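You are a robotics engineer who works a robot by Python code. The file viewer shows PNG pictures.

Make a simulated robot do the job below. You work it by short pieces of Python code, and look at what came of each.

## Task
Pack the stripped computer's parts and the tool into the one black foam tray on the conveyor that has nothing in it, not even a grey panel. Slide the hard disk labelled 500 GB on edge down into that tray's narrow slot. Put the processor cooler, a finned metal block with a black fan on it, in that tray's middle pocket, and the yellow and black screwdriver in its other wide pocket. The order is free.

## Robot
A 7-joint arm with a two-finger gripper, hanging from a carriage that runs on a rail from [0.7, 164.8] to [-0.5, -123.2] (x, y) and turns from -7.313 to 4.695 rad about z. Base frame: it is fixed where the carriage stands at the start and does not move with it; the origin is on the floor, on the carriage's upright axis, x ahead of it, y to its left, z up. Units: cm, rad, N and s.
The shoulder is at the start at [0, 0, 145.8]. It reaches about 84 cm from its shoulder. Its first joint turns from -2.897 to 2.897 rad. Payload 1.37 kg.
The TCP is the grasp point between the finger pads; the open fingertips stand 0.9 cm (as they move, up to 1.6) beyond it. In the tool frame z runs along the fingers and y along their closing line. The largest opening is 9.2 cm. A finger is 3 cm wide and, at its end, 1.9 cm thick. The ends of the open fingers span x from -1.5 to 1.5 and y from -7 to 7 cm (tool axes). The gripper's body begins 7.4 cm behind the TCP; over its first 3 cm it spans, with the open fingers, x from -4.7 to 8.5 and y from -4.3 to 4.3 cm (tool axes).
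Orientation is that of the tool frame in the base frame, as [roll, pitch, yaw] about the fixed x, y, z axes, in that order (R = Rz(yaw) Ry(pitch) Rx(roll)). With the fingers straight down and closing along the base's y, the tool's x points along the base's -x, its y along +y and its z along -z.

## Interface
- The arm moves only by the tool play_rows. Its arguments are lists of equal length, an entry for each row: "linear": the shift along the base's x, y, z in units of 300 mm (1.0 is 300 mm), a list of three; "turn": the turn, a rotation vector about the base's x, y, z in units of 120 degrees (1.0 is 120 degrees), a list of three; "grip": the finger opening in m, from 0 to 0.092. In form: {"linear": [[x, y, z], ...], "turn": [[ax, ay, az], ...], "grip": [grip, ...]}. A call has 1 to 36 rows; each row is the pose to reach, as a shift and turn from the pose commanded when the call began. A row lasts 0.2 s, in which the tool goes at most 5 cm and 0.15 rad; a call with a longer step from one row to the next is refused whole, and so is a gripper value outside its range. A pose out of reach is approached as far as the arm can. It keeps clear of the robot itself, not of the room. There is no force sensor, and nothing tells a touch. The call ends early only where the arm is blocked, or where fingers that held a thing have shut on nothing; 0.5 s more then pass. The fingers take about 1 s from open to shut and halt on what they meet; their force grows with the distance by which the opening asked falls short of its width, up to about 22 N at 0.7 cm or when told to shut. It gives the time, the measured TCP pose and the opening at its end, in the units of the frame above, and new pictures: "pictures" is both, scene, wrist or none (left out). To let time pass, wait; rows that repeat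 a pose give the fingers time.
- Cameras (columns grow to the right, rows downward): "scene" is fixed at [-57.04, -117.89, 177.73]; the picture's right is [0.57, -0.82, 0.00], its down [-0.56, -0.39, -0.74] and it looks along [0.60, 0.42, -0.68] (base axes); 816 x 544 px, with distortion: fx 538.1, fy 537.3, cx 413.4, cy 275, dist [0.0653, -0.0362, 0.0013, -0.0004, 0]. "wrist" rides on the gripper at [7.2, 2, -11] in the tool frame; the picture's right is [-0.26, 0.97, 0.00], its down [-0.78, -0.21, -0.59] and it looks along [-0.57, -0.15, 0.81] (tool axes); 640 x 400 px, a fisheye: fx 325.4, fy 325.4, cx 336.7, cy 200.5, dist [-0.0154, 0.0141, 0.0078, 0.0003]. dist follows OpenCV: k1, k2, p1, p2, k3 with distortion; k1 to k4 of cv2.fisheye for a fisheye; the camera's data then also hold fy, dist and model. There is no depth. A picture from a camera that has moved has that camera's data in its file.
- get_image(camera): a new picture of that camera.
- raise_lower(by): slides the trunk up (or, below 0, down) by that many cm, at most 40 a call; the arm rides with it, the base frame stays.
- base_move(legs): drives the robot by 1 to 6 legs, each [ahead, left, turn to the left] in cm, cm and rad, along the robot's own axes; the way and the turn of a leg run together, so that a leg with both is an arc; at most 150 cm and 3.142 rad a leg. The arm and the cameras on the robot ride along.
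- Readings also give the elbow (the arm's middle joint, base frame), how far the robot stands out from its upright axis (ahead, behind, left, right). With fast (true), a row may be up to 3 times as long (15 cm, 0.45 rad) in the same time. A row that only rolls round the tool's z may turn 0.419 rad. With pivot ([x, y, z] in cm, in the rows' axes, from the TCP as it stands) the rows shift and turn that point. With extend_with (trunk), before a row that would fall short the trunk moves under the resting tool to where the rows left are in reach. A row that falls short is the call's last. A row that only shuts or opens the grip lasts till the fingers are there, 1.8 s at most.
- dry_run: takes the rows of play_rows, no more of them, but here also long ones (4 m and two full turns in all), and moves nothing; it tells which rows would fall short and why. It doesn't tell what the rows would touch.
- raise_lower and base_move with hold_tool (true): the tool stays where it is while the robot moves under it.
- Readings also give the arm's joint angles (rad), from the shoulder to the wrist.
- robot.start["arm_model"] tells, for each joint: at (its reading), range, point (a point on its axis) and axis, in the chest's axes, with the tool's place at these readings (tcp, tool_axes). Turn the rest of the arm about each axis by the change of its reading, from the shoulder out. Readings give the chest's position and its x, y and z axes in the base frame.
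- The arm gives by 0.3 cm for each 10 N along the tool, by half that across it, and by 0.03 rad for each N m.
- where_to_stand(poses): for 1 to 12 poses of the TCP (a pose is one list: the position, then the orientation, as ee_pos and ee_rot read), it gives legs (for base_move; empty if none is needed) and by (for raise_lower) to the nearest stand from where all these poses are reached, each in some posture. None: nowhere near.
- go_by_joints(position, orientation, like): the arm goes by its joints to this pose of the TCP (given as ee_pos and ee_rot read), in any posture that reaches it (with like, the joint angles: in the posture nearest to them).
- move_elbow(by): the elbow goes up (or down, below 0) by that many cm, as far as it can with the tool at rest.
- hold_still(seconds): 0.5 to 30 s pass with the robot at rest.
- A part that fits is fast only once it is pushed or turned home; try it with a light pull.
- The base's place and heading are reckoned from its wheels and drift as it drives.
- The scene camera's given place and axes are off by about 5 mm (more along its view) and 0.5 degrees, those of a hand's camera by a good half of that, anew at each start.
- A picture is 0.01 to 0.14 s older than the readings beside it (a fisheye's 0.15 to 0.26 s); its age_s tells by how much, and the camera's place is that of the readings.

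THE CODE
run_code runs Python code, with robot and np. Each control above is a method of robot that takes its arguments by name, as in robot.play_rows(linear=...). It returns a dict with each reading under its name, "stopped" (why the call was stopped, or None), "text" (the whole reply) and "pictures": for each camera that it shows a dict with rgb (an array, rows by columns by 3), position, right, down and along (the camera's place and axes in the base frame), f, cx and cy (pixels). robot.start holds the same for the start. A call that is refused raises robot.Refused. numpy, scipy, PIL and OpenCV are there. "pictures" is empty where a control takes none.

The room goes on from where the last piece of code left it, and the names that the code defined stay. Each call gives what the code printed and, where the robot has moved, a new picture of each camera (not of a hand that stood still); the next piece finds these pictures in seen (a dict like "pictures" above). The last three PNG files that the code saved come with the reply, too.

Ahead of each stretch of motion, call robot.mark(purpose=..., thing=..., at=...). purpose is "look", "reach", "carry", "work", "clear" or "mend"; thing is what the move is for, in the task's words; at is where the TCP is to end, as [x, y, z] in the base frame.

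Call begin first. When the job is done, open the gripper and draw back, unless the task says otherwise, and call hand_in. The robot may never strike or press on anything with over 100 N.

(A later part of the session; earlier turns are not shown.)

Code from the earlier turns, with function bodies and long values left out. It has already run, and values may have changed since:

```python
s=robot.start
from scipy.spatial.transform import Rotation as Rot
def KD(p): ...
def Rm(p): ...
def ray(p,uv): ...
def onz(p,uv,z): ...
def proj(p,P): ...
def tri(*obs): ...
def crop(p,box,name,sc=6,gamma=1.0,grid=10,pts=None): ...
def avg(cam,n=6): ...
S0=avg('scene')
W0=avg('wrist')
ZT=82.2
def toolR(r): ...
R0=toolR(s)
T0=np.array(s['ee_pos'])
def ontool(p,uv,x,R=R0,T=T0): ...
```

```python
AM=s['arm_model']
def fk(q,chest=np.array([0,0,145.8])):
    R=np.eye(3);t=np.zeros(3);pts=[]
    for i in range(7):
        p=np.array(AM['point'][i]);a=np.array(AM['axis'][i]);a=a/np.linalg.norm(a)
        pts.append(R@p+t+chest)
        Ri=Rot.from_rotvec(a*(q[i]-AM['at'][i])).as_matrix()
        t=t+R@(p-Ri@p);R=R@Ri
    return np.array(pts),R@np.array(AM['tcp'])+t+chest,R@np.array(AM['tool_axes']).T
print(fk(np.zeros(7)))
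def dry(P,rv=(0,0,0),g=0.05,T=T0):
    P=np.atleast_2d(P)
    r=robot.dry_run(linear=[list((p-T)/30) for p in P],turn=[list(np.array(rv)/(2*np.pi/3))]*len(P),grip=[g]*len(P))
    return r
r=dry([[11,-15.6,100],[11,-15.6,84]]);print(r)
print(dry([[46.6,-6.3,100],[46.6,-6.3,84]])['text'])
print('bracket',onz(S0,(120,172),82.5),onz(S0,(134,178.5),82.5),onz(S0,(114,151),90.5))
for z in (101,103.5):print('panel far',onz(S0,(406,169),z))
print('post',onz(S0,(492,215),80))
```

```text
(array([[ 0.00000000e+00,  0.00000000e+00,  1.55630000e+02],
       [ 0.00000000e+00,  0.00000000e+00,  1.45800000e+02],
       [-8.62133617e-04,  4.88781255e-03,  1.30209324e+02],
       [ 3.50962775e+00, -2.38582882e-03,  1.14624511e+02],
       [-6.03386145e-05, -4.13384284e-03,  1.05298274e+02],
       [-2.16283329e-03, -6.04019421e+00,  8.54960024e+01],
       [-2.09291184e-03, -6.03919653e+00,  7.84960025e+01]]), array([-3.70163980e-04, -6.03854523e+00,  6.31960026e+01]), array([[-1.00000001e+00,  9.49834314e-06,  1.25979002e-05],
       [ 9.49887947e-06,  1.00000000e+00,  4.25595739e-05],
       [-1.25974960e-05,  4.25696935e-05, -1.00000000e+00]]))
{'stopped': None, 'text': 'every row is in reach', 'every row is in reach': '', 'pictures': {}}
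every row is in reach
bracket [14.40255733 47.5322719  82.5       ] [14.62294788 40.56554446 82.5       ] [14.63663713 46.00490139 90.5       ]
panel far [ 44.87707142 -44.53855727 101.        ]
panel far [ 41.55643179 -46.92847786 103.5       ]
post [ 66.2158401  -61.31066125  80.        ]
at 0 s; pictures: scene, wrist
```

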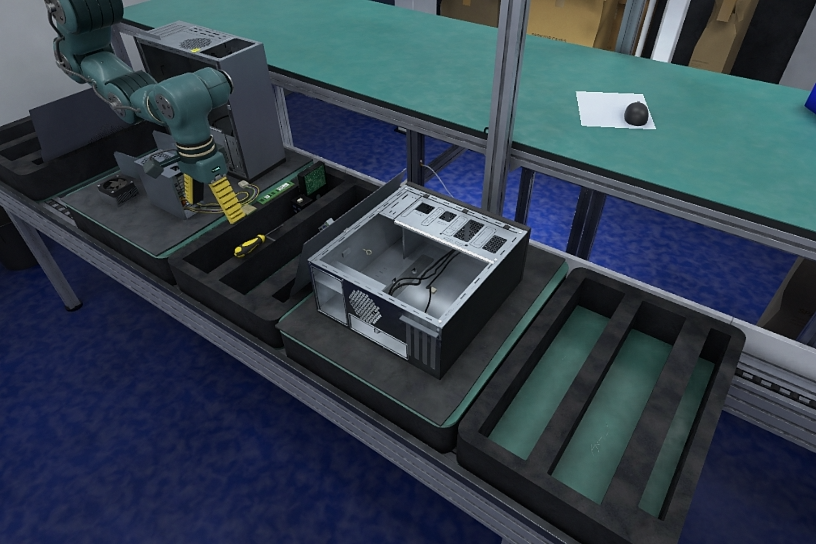

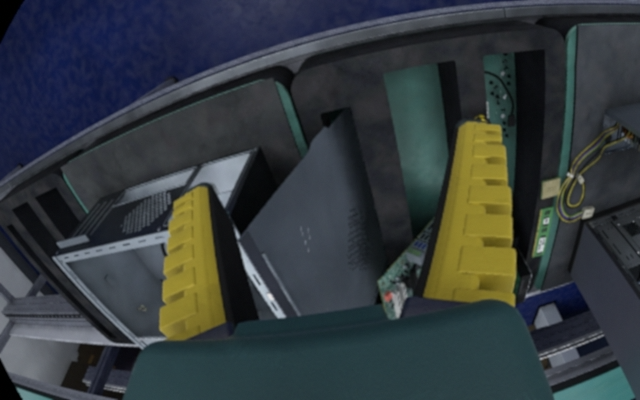

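```python
from scipy.spatial.transform import Slerp
cur=s
def Rd(psi,lean=(0,0,0)): return Rot.from_rotvec(lean).as_matrix()@Rot.from_euler('z',psi).as_matrix()@np.diag([-1.,1,-1])
def plan(wps,Rt=None,g0=None,g1=None,v=4.0,rad=6,rot_span=(0,1),g_span=(0,1),acc=1.3,nmin=2,vend=None):
    T=np.array(cur['ee_pos']);R=toolR(cur)
    P=[T]+[np.array(w,float) for w in wps]
    pts=[P[0]]
    for i in range(1,len(P)-1):
        a,b,c=P[i-1],P[i],P[i+1]
        la,lc=np.linalg.norm(b-a),np.linalg.norm(c-b)
        rr=rad[i-1] if hasattr(rad,'__len__') else rad
        r=min(rr,la*(0.5 if i>1 else 0.9),lc*(0.5 if i<len(P)-2 else 0.9))
        p0=b+(a-b)/la*r;p2=b+(c-b)/lc*r
        for t in np.linspace(0,1,15): pts.append((1-t)**2*p0+2*t*(1-t)*b+t*t*p2)
    pts.append(P[-1]);pts=np.array(pts)
    S=np.r_[0,np.cumsum(np.linalg.norm(np.diff(pts,axis=0),axis=1))];L=max(S[-1],1e-6)
    rv=np.zeros(3) if Rt is None else Rot.from_matrix(Rt@R.T).as_rotvec()
    sm=lambda u,sp:(lambda w:0.5*w+0.5*w*w*(3-2*w))(np.clip((u-sp[0])/(sp[1]-sp[0]),0,1))
    for n in range(nmin,80):
        k=np.arange(n)
        st=np.minimum(np.minimum((k+0.7)*acc,(n-k-0.5)*(vend or acc)),v)
        if st.sum()<L: continue
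        u=np.cumsum(st)/st.sum()
        fr=sm(u,rot_span)
        if np.max(np.abs(np.diff(np.r_[0,fr])))*np.linalg.norm(rv)<0.145: break
    X=np.array([np.interp(u*L,S,pts[:,j]) for j in range(3)]).T
    if g1 is None:g1=g0
    G=g0+(g1-g0)*sm(u,g_span)
    return dict(linear=((X-T)/30).tolist(),turn=(np.outer(fr,rv)/(2*np.pi/3)).tolist(),grip=[float(x) for x in G]),X
def show(r): print({k:r[k] for k in('stopped','clock','ee_pos','ee_rot','opening','joint angles','elbow','robot x, y, heading','chest position','stands out') if k in r})
def go(*a,pictures='both',**k):
    global cur
    rows,X=plan(*a,**k)
    d=robot.dry_run(**rows)['text']
    if 'every row is in reach' not in d: print('DRY',d); return None
    cur=robot.play_rows(**rows,pictures=pictures); print(len(X),'rows'); show(cur); return cur
def grip(g):
    global cur
    cur=robot.play_rows(linear=[[0,0,0]],turn=[[0,0,0]],grip=[g]); show(cur)
robot.mark(purpose='reach',thing='yellow and black screwdriver',at=[11.3,-15.7,84.2])
go([[11.3,-15.7,95]],Rd(-0.04),0.092,0.062)
W1=avg('wrist');S1=avg('scene')
crop(W1,(0,0,640,400),'a.png',2,0.7,50)
crop(W1,(260,100,460,320),'b.png',5,0.6,10)
```

```text
11 rows
{'stopped': None, 'clock': 2.9, 'ee_pos': [11.22, -15.77, 94.96], 'ee_rot': [3.137, -0.005, 3.096], 'opening': 6.24, 'joint angles': [0.635, -1.152, 1.192, 1.415, 0.0, -1.459, -0.592], 'elbow': [-7.98, 5.92, 124.13], 'robot x, y, heading': [0.31, -0.13, 0.002], 'chest position': [-0.05, -0.04, 145.81], 'stands out': [32.1, 19.5, 16.2, 20.9]}
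at 3 s; pictures: scene, wrist, a.png, b.png
```

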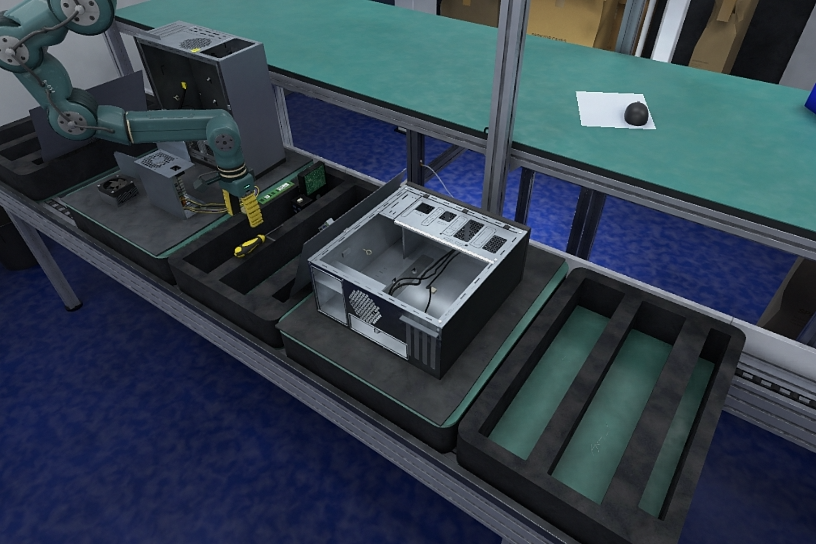

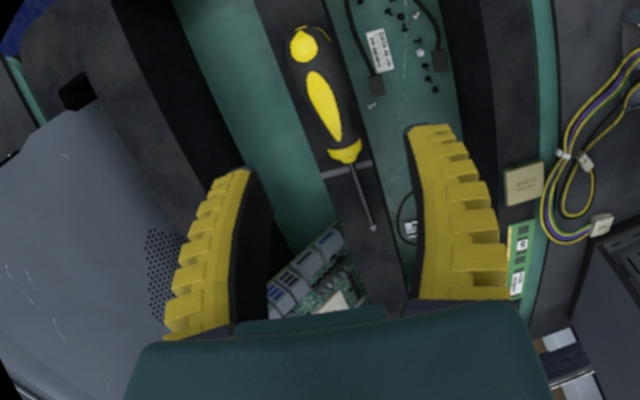

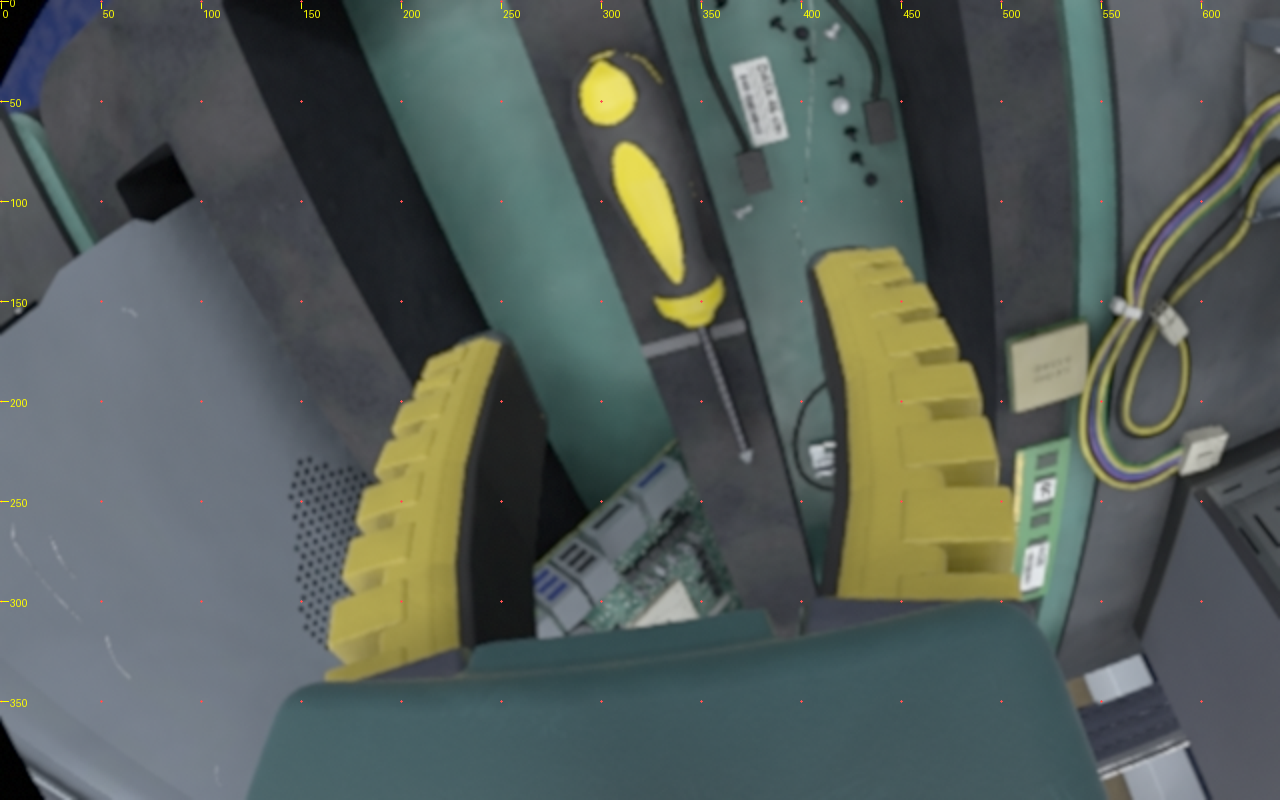

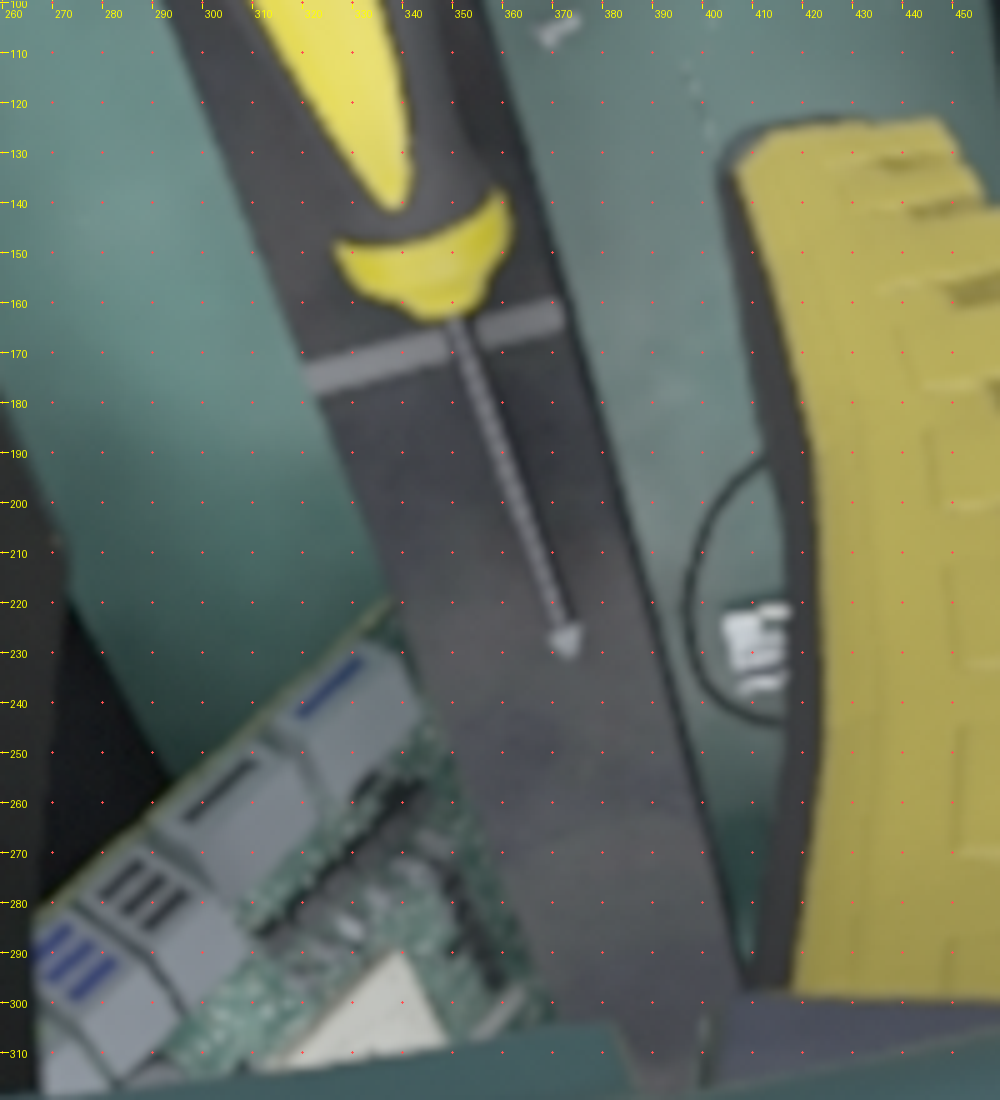

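```python
print('cpu',tri((W0,(541,199)),(W1,(506,205.5))),tri((S1,(256.5,208)),(W1,(506,205.5))))
print('cpu2',tri((W0,(559.5,177)),(W1,(543,161))))
print('ram',tri((W0,(539.5,209)),(W1,(507,225))),tri((S1,(262.5,204)),(W1,(507,225))))
print('slot',tri((W0,(350,107.5)),(W1,(84,71))),tri((S1,(271.5,295.5)),(W1,(84,71))))
print('tape',tri((S1,(274.5,240)),(W1,(321,175.5))))
print('tip',tri((S1,(283,224.3)),(W1,(373,230))))
print('neck',tri((S1,(264.5,235.5)),(W1,(349.5,162))))
print('dot',tri((S1,(237.5,249)),(W1,(303,46))))
for z in (83.3,83.7,84):print([onz(W1,uv,z).round(2) for uv in [(349.5,162),(373,230),(306,24),(285,45),(334,42),(303,105),(345,90)]])
print([onz(W1,uv,82.2).round(2) for uv in [(321,175.5),(372,162),(257,10),(324,10)]])
R1=toolR(cur);T1=np.array(cur['ee_pos'])
for uv in [(403,133),(412,124),(447,123),(413,195),(417,240),(409,296),(485,182),(504,243),(254,172),(246,165),(214,179),(165,305)]: print(uv,ontool(W1,uv,1.5,R1,T1))
crop(W1,(260,0,400,180),'a.png',6,0.5,10)
crop(S1,(80,110,260,240),'b.png',7,0.6,10)
```

```text
cpu (array([25.44, -2.97, 83.38]), [0.18, 0.18]) (array([25.9 , -2.64, 82.39]), [0.16, 0.16])
cpu2 (array([21.61,  1.11, 83.05]), [0.18, 0.18])
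ram (array([28.75, -2.45, 82.64]), [0.08, 0.08]) (array([28.45, -2.53, 82.47]), [0.25, 0.25])
slot (array([  0.64, -33.89,  84.26]), [0.21, 0.21]) (array([  0.63, -34.66,  83.46]), [0.33, 0.33])
tape (array([ 17.23, -18.95,  82.97]), [0.12, 0.12])
tip (array([ 23.61, -16.16,  83.52]), [0.12, 0.12])
neck (array([ 16.28, -16.22,  83.89]), [0.17, 0.17])
dot (array([  6.63, -16.42,  85.66]), [0.35, 0.35])
[array([ 16.41, -16.25,  83.3 ]), array([ 23.97, -16.2 ,  83.3 ]), array([  5.16, -15.89,  83.3 ]), array([  6.08, -17.75,  83.3 ]), array([  6.99, -14.5 ,  83.3 ]), array([ 10.74, -18.1 ,  83.3 ]), array([ 10.59, -14.84,  83.3 ])]
[array([ 16.19, -16.2 ,  83.7 ]), array([ 23.62, -16.15,  83.7 ]), array([  5.14, -15.85,  83.7 ]), array([  6.04, -17.67,  83.7 ]), array([  6.94, -14.48,  83.7 ]), array([ 10.62, -18.02,  83.7 ]), array([ 10.48, -14.81,  83.7 ])]
[array([ 16.03, -16.16,  84.  ]), array([ 23.36, -16.11,  84.  ]), array([  5.13, -15.81,  84.  ]), array([  6.02, -17.61,  84.  ]), array([  6.9 , -14.47,  84.  ]), array([ 10.54, -17.96,  84.  ]), array([ 10.39, -14.79,  84.  ])]
[array([ 17.53, -19.1 ,  82.2 ]), array([ 17.57, -14.58,  82.2 ]), array([  2.95, -18.93,  82.2 ]), array([  4.65, -14.49,  82.2 ])]
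(403, 133) [1.5  3.27 0.84]
(412, 124) [1.5  3.79 1.51]
(447, 123) [1.5  5.17 0.92]
(413, 195) [ 1.5   2.85 -3.35]
(417, 240) [ 1.5   2.61 -5.22]
(409, 296) [ 1.5   2.14 -6.86]
(485, 182) [ 1.5   5.09 -3.48]
(504, 243) [ 1.5   4.67 -5.99]
(254, 172) [ 1.5  -3.15  0.56]
(246, 165) [ 1.5  -3.77  1.46]
(214, 179) [ 1.5  -5.33  0.95]
(165, 305) [ 1.5  -4.74 -6.17]
at 3 s; pictures: a.png, b.png
```

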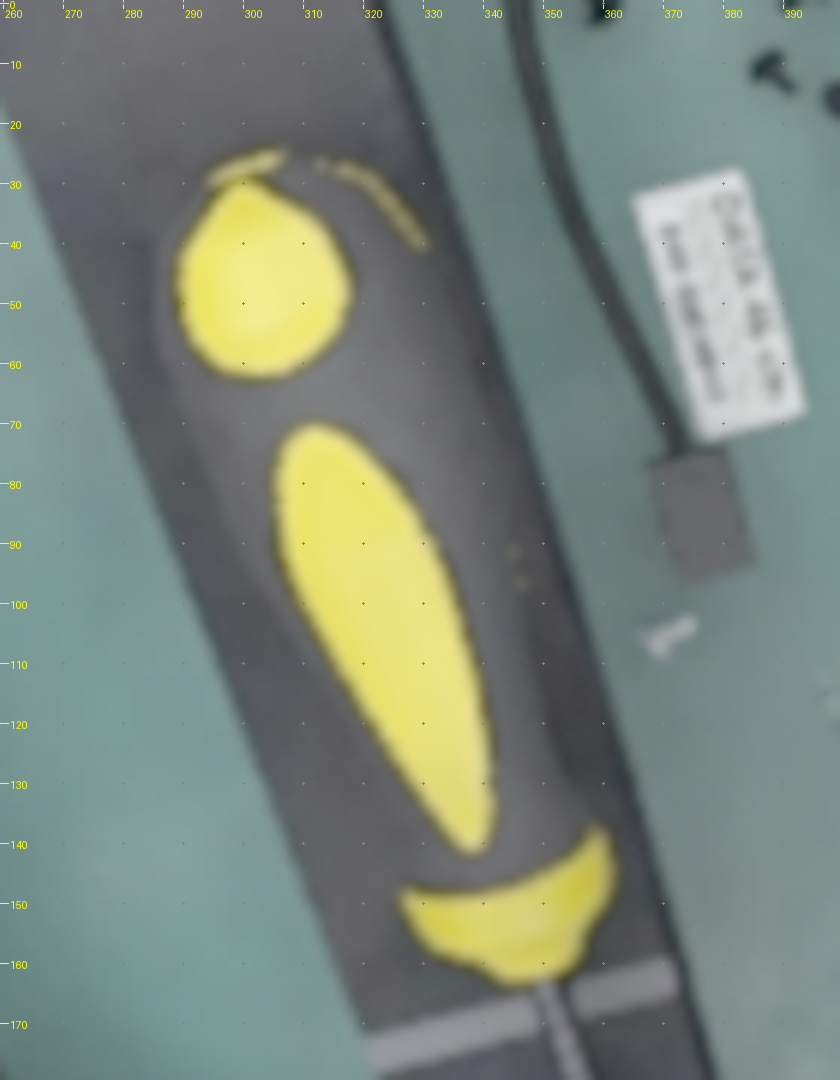

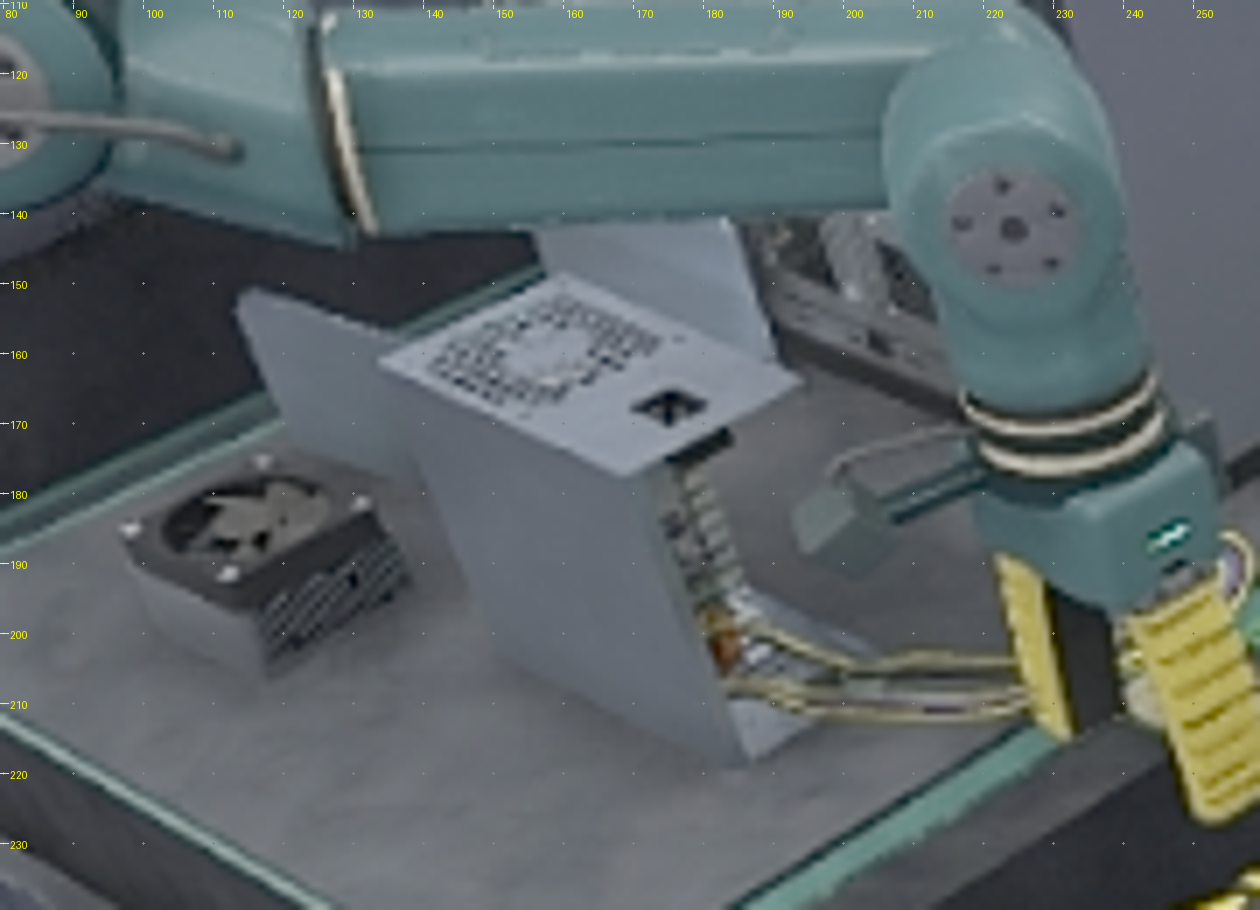

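```python
robot.mark(purpose='reach',thing='yellow and black screwdriver',at=[11.0,-16.2,84.5])
go([[11.0,-16.2,84.5]],Rd(-0.005),0.062,v=3,vend=0.8)
W2=avg('wrist',3);S2=avg('scene',3)
crop(S2,(190,180,310,290),'a.png',8,0.6,10)
print('tip',tri((W1,(373,230)),(S1,(283,224.3))), proj(W2,[[23.6,-16.16,83.5],[16.28,-16.22,83.9]]))
crop(W2,(200,60,480,340),'b.png',4,0.6,20)
```

```text
7 rows
{'stopped': None, 'clock': 4.7, 'ee_pos': [10.92, -16.09, 84.45], 'ee_rot': [-3.138, 0.003, -3.138], 'opening': 6.24, 'joint angles': [0.653, -0.867, 0.925, 1.148, -0.002, -1.203, -0.653], 'elbow': [-5.74, 4.42, 120.38], 'robot x, y, heading': [0.31, -0.13, 0.002], 'chest position': [-0.05, -0.04, 145.8], 'stands out': [32.1, 17.9, 15.3, 21.2]}
tip (array([ 23.61, -16.16,  83.52]), [0.12, 0.12]) [[380.93088518 326.93370109]
 [357.872338   264.0560786 ]]
at 5 s; pictures: scene, wrist, a.png, b.png
```

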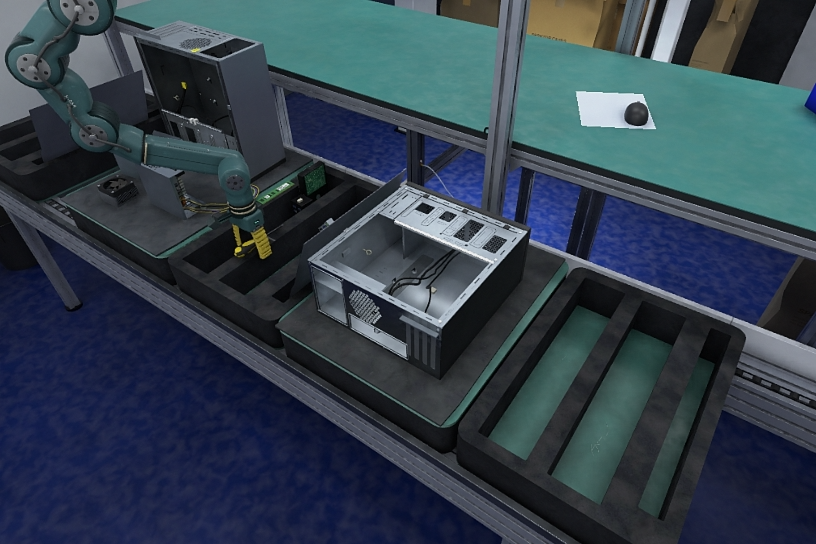

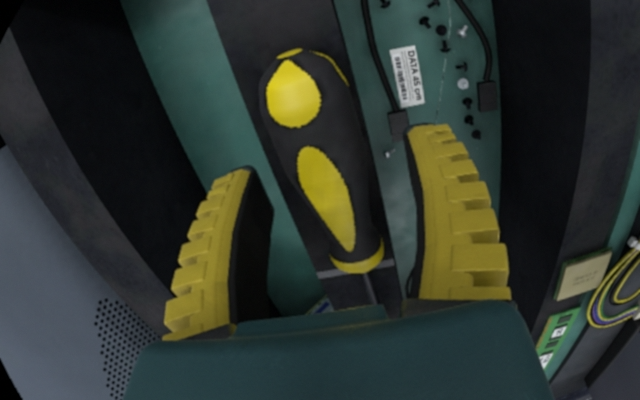

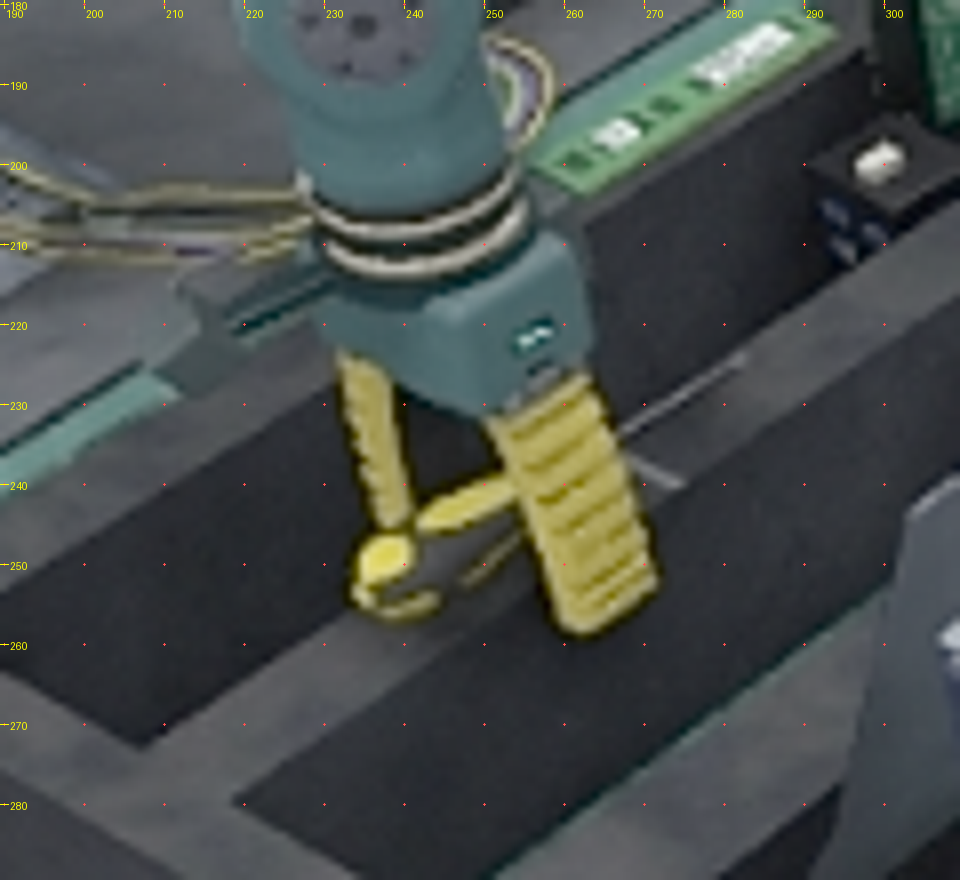

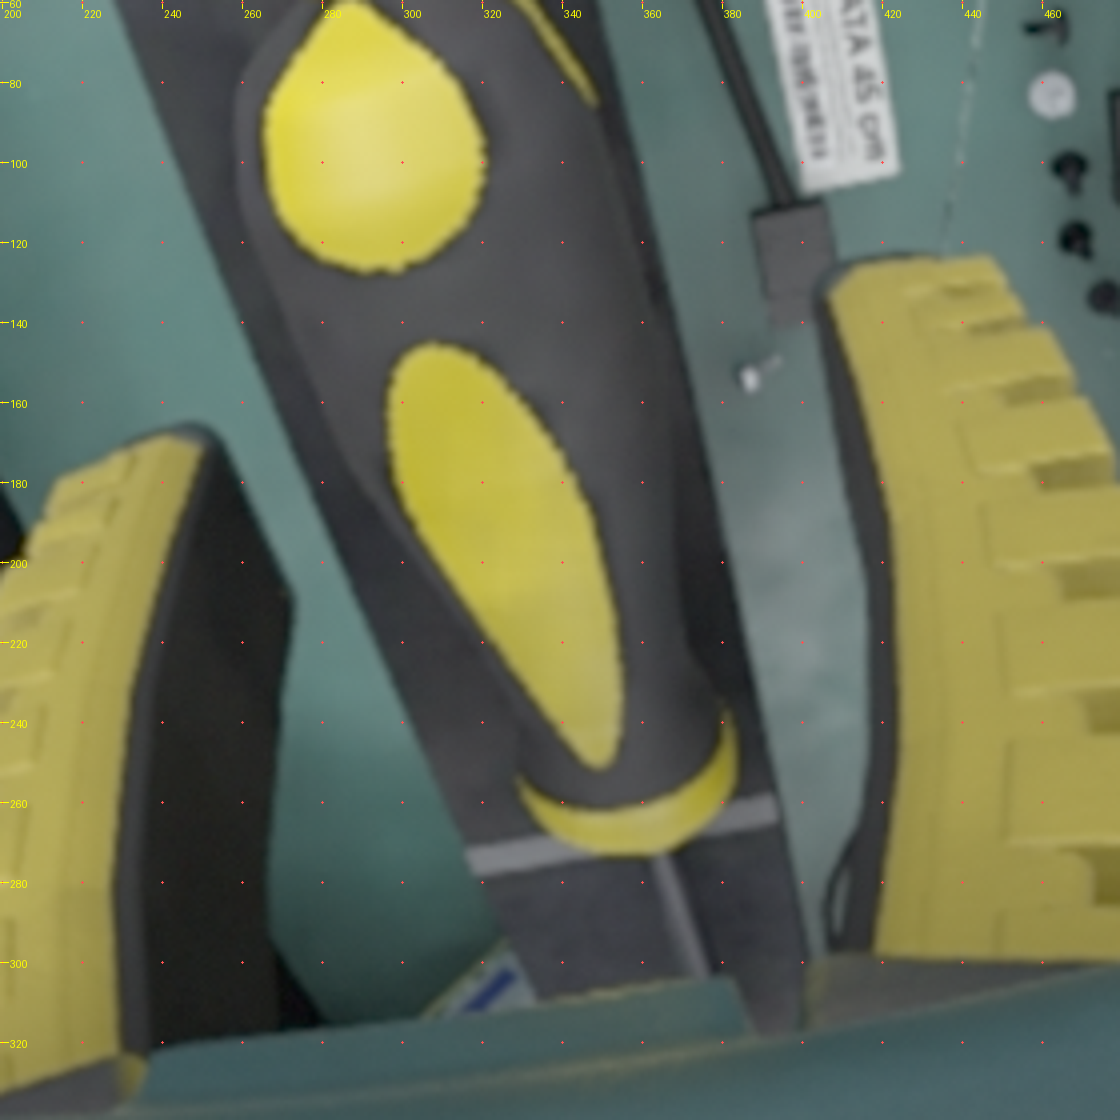

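```python
print('tapeL',tri((W2,(317,275)),(W1,(321,175.5))),tri((W2,(317,275)),(S1,(274.5,240))))
print('tapeR',tri((W2,(393.5,261)),(W1,(372,162))))
print('dot',tri((W2,(293,96)),(W1,(303,46))))
print('leaf tip',tri((W2,(349,252)),(W1,(338.5,142))),tri((W2,(308,145)),(W1,(312,70))))
print('label',tri((W2,(424.5,103)),(W1,(394,68))),tri((W2,(400,107.5)),(W1,(376,73.5))))
print('screw',tri((W2,(462.5,83)),(W1,(419.5,52)),(W0,(502.3,115.5))))
for z in (82,82.5,83): print(z,np.linalg.norm(onz(W2,(317,275),z)-onz(W2,(393.5,261),z)),np.linalg.norm(onz(W1,(321,175.5),z)-onz(W1,(372,162),z)))
T=np.array(cur['ee_pos']);R=toolR(cur)
print(proj(S2,[T+R@np.array(p) for p in[(1.5,-5.25,.93),(-1.5,-5.25,.93),(1.5,-3.8,1.5)]]))
```

```text
tapeL (array([ 16.62, -18.64,  83.84]), [0.06, 0.06]) (array([ 17.42, -18.89,  83.02]), [0.07, 0.07])
tapeR (array([ 16.62, -14.43,  83.86]), [0.07, 0.07])
dot (array([  6.29, -16.1 ,  86.24]), [0.09, 0.09])
leaf tip (array([ 13.25, -16.1 ,  85.95]), [0.08, 0.08]) (array([  7.81, -16.05,  86.65]), [0.07, 0.07])
label (array([ 12.27, -10.05,  74.38]), [0.06, 0.06]) (array([ 12.45, -11.83,  73.87]), [0.14, 0.14])
screw (array([11.34, -7.33, 74.64]), [0.24, 0.09, 0.32])
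82 4.880039315851738 4.556414676552383
82.5 4.699430902977875 4.4617260922516255
83 4.518822490104016 4.367037507950867
[[258.91759497 256.87547604]
 [267.20510627 250.91811316]
 [255.51445901 256.50061716]]
at 5 s; pictures: none, as the robot has not moved
```

```python
from scipy.optimize import least_squares
T2=np.array(cur['ee_pos']);R2=toolR(cur)
OBS={
'tapeL':[(W2,(317,275)),(W1,(321,175.5)),(S1,(274.5,240))],
'tapeR':[(W2,(393.5,261)),(W1,(372,162))],
'leaf1':[(W2,(349,252)),(W1,(338.5,142)),(S1,(257.7,237.3))],
'leaf2':[(W2,(308,145)),(W1,(312,70)),(S1,(241.3,245.5))],
'lab':[(W2,(424.5,103)),(W1,(394,68))],
'screw':[(W2,(462.5,83)),(W1,(419.5,52)),(W0,(502.3,115.5))],
'cpu':[(W0,(541,199)),(W1,(506,205.5)),(S1,(256.5,208))],
'cpu2':[(W0,(559.5,177)),(W1,(543,161))],
'ram':[(W0,(539.5,209)),(W1,(507,225)),(S1,(262.5,204))],
'ram2':[(S0,(255.5,200)),(W0,(553,206)),(W1,(534.5,218.5))],
'ramf':[(S0,(294.5,183.5)),(W0,(531,257.5))],
'conn':[(S0,(243,183)),(W0,(588,212)),(W1,(601,225))],
'pc1':[(S0,(182.3,258.5)),(W0,(544,49.3))],
'pc2':[(S0,(207,273)),(W0,(482.5,55))],
'pc3':[(S0,(218.3,279.5)),(W0,(454.5,60.5))],
'pc4':[(S0,(244,294.5)),(W0,(383,73.5))],
'slot':[(W0,(350,107.5)),(W1,(84,71)),(S1,(271.5,295.5))],
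'case':[(S0,(440.5,326)),(W0,(53,257))],
'panel':[(S0,(303,244)),(W0,(241,238))],
}
# points fixed on the tool: (cam,uv,T,R)
TOBS={'f1':[(W2,(214,179),T2,R2),(S2,(263,258.3),T2,R2)],
      'f0':[(W0,(172.5,201),T0,R0),(S0,(233,223),T0,R0)]}
def adj(p,x):
    d=x[:6] if p['model']!='fisheye' else x[6:12]
    q=dict(p);R=Rm(p);Rn=R@Rot.from_rotvec(d[3:6]).as_matrix()
    q['position']=np.array(p['position'])+R@d[:3];q['right'],q['down'],q['along']=Rn.T
    return q
def BA(verbose=True):
    names=list(OBS);tn=list(TOBS)
    X0=[tri(*OBS[n])[0] for n in names]+[ontool(TOBS[n][0][0],TOBS[n][0][1],1.5,TOBS[n][0][3],TOBS[n][0][2]) for n in tn]
    def res(x):
        r=[x[:3]/np.array([.5,.5,.8]),x[3:6]/0.009,x[6:9]/.25,x[9:12]/0.005]
        X=x[12:].reshape(-1,3)
        for n,P in zip(names,X):
            for p,uv in OBS[n]: r.append((proj(adj(p,x),P)[0]-uv)/(0.9 if p['model']=='fisheye' else 0.6))
        for n,P in zip(tn,X[len(names):]):
            for p,uv,T,R in TOBS[n]: r.append((proj(adj(p,x),T+R@P)[0]-uv)/1.0)
            r.append([(P[0]-1.5)/0.1])
        zs=np.array([X[names.index(n)][2] for n in FLAT]); r.append((zs-zs.mean())/0.15)
        return np.concatenate(r)
    o=least_squares(res,np.r_[np.zeros(12),np.ravel(X0)],loss='soft_l1')
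    if verbose:
        print(o.cost,o.x[:12].round(4))
        for n,P in zip(names+tn,o.x[12:].reshape(-1,3)):print(n,P.round(2))
    return o.x[:12]
FLAT=['tapeL','tapeR','pc1','pc2','pc3','pc4','slot','ram','ram2','ramf']
CX=BA()
```

```text
10.001339314991862 [ 0.0011  0.1231 -0.041   0.0018 -0.0085  0.0095  0.0402  0.0125 -0.0069
  0.0106  0.0078 -0.0005]
tapeL [ 16.33 -18.31  83.95]
tapeR [ 16.32 -14.17  83.98]
leaf1 [ 13.06 -15.84  86.  ]
leaf2 [  7.64 -15.8   86.92]
lab [12.03 -9.75 74.38]
screw [10.98 -6.92 74.68]
cpu [24.11 -3.12 84.28]
cpu2 [20.41  0.83 84.08]
ram [26.83 -2.83 84.05]
ram2 [27.07  0.4  84.06]
ramf [40.46 -2.73 84.03]
conn [30.74  9.77 84.84]
pc1 [-2.89 -3.79 84.02]
pc2 [ -3.15 -14.02  84.06]
pc3 [ -3.03 -18.23  84.02]
pc4 [ -3.17 -28.11  84.1 ]
slot [  0.43 -33.59  84.02]
case [  2.13 -81.84 100.96]
panel [  3.19 -45.61 103.81]
f1 [ 1.48 -4.97  0.77]
f0 [ 1.54 -7.14 -0.15]
at 5 s; pictures: none, as the robot has not moved
```

```python
robot.mark(purpose='reach',thing='yellow and black screwdriver',at=[10.7,-16.05,85.85])
d=(np.array([10.7,-16.05,85.85])-np.array(cur['ee_pos']))/30
cur=robot.play_rows(linear=[list(d*.6),list(d),list(d)],turn=[[0,0,0]]*3,grip=[0.062,0.054,0.0],pictures='both');show(cur)
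W3=avg('wrist',3)
crop(W3,(130,20,540,340),'a.png',3,0.6,20)
```

```text
{'stopped': None, 'clock': 6.2, 'ee_pos': [10.89, -16.06, 85.95], 'ee_rot': [-3.138, 0.003, -3.138], 'opening': 1.76, 'joint angles': [0.658, -0.913, 0.956, 1.203, -0.002, -1.243, -0.66], 'elbow': [-6.07, 4.85, 120.88], 'robot x, y, heading': [0.31, -0.13, 0.002], 'chest position': [-0.06, -0.03, 145.82], 'stands out': [32.1, 18.1, 15.6, 20.7]}
at 6 s; pictures: scene, wrist, a.png
```

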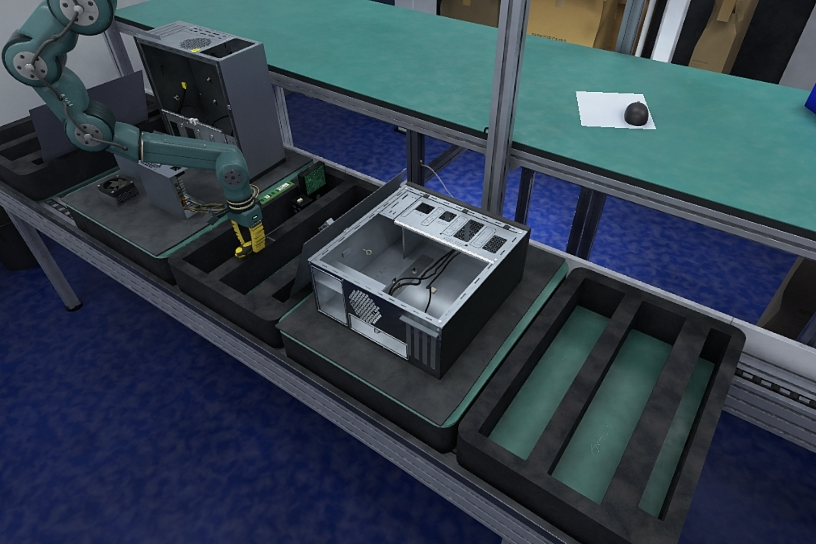

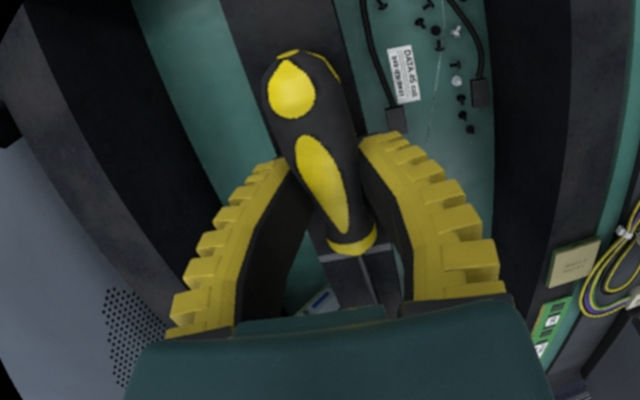

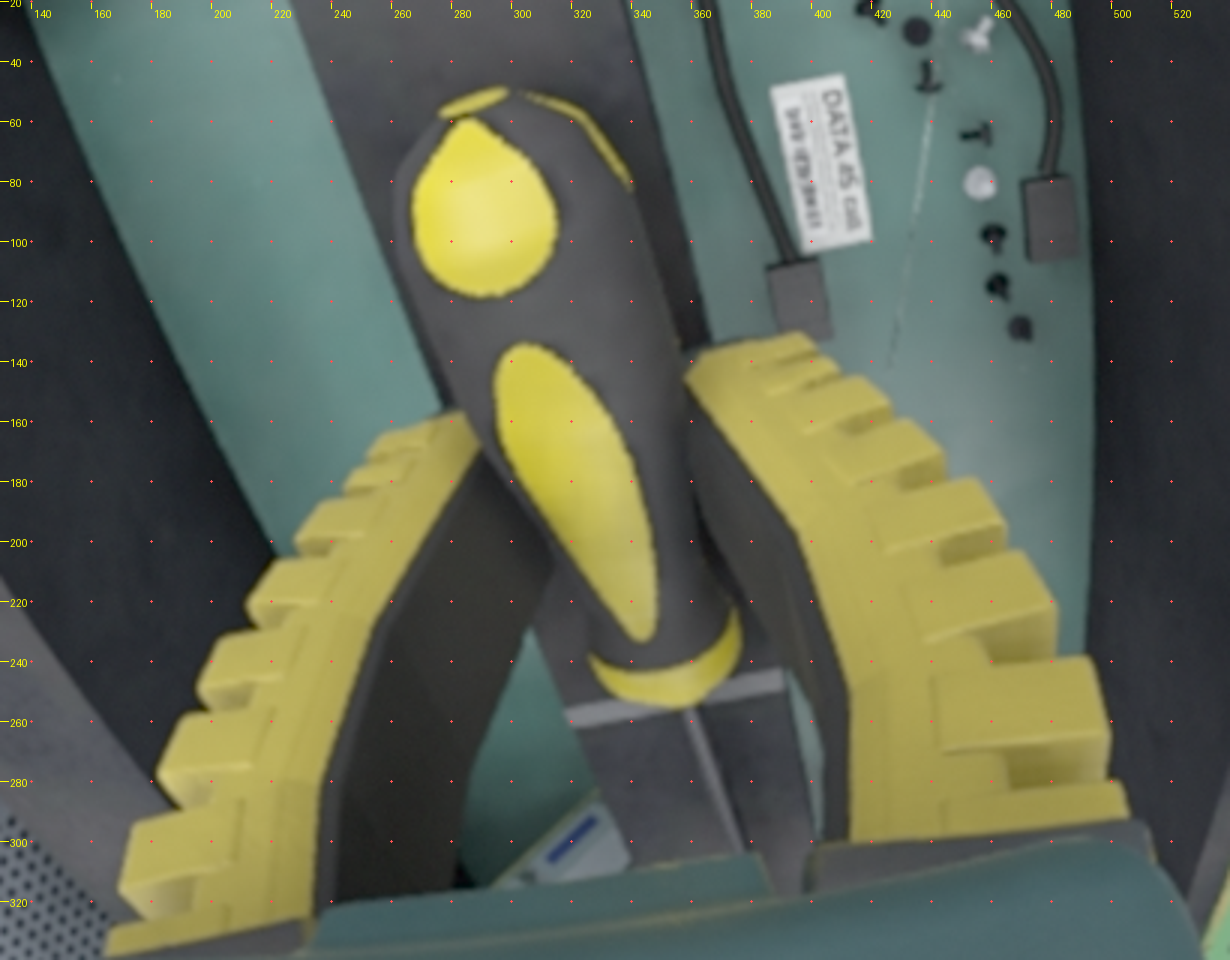

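```python
Sa=adj(S0,CX)
TRAY=dict(w1a=(478,431),w1b=(525.5,460),w1c=(624.5,293),w1d=(585,277.5),m_a=(546.5,472),m_b=(600.5,504.5),m_c=(685.5,317),m_d=(642,300),n_a=(637.5,506),n_b=(663,520.5),n_c=(730.5,335.5),n_d=(710,327.5))
for n,uv in TRAY.items(): print(n,onz(Sa,uv,84).round(1))
robot.mark(purpose='carry',thing='yellow and black screwdriver',at=[21,-100,76.3])
go([[10.9,-16.1,94],[21,-24,110]],Rd(0),0.0,rad=5)
W4=avg('wrist');S4=avg('scene')
crop(W4,(0,0,640,400),'a.png',2,0.6,50)
```

```text
w1a [ -3.7 -94.6  84. ]
w1b [  -3.9 -104.8   84. ]
w1c [  49.8 -105.1   84. ]
w1d [ 49.8 -95.1  84. ]
m_a [  -3.9 -109.    84. ]
m_b [  -4. -119.   84.]
m_c [  49.8 -119.2   84. ]
m_d [  49.8 -109.3   84. ]
n_a [  -0.6 -124.2   84. ]
n_b [  -0.6 -128.5   84. ]
n_c [  49.5 -128.8   84. ]
n_d [  49.5 -124.6   84. ]
10 rows
{'stopped': None, 'clock': 8.6, 'ee_pos': [20.78, -24.03, 110.01], 'ee_rot': [-3.138, 0.003, -3.138], 'opening': 1.43, 'joint angles': [0.661, -0.681, 1.382, 1.271, -0.002, -1.97, -0.663], 'elbow': [2.17, -1.98, 123.92], 'robot x, y, heading': [0.31, -0.13, 0.002], 'chest position': [-0.05, -0.04, 145.81], 'stands out': [32.1, 16.1, 14.1, 28.5]}
at 9 s; pictures: scene, wrist, a.png
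```

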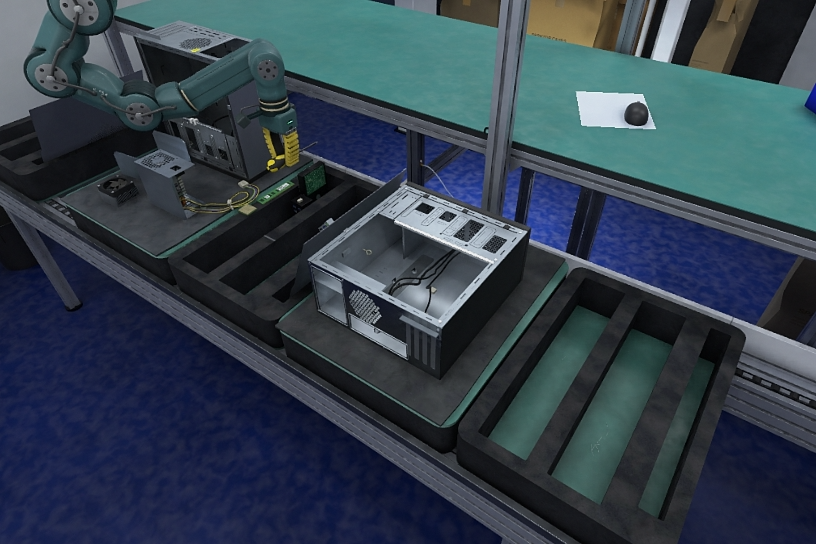

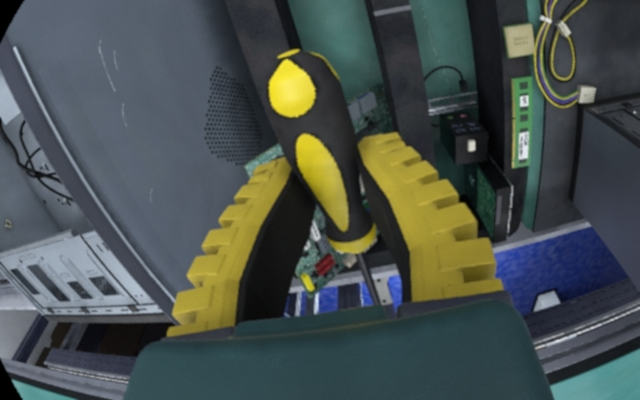

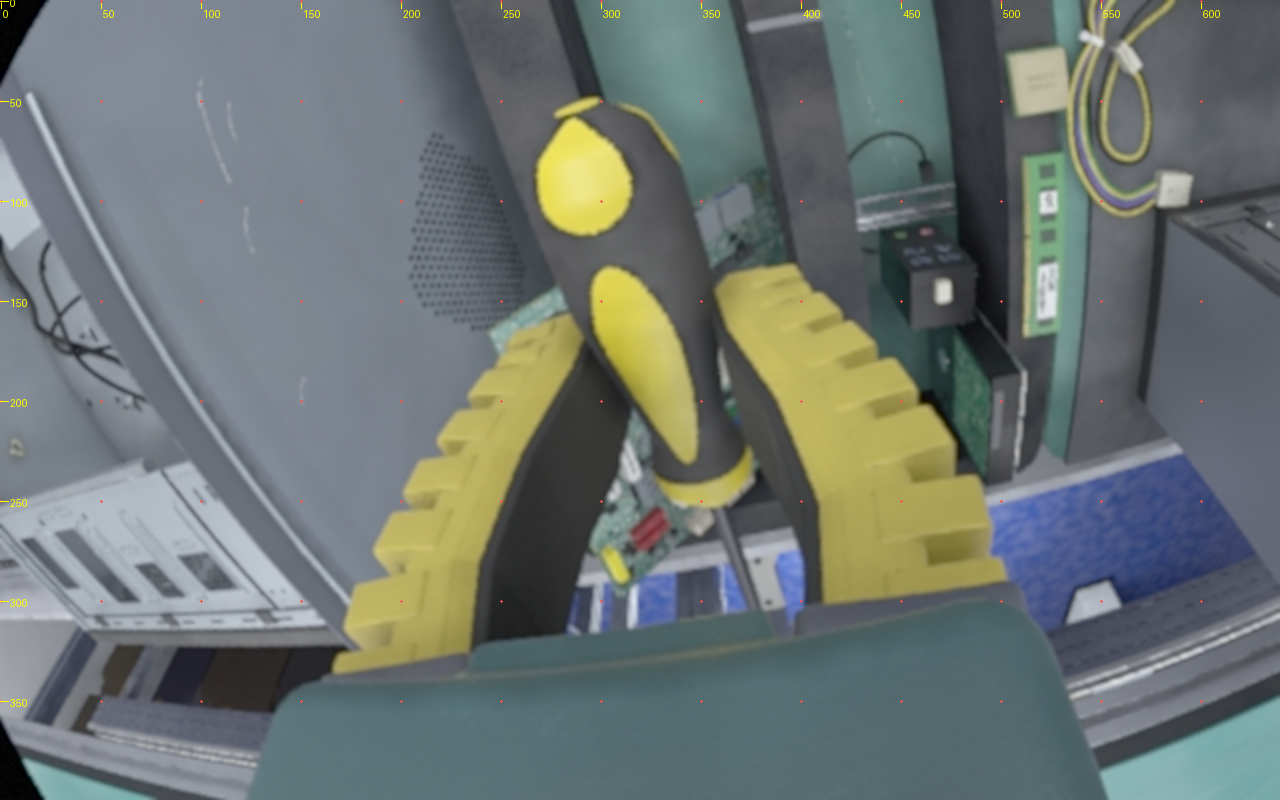

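```python
crop(W4,(420,70,600,260),'b.png',6,0.6,10)
robot.mark(purpose='carry',thing='yellow and black screwdriver',at=[20.5,-100,76.3])
cur=robot.base_move(legs=[[-0.4,-76.5,0]]);show(cur)
W5=avg('wrist');S5=avg('scene');T5=np.array(cur['ee_pos']);R5=toolR(cur)
crop(W5,(0,0,640,400),'a.png',2,0.6,50,pts=proj(adj(W5,CX),[onz(Sa,uv,84) for uv in TRAY.values()]))
```

```text
{'stopped': None, 'clock': 12.9, 'ee_pos': [20.53, -101.09, 110.05], 'ee_rot': [3.141, -0.003, 3.133], 'opening': 1.42, 'joint angles': [0.663, -0.672, 1.384, 1.264, 0.0, -1.977, -0.654], 'elbow': [2.04, -79.22, 123.97], 'robot x, y, heading': [-0.84, -76.95, 0.001], 'chest position': [-0.37, -77.17, 145.82], 'stands out': [32.1, 16.1, 14.0, 28.7]}
at 13 s; pictures: scene, wrist, b.png, a.png
```

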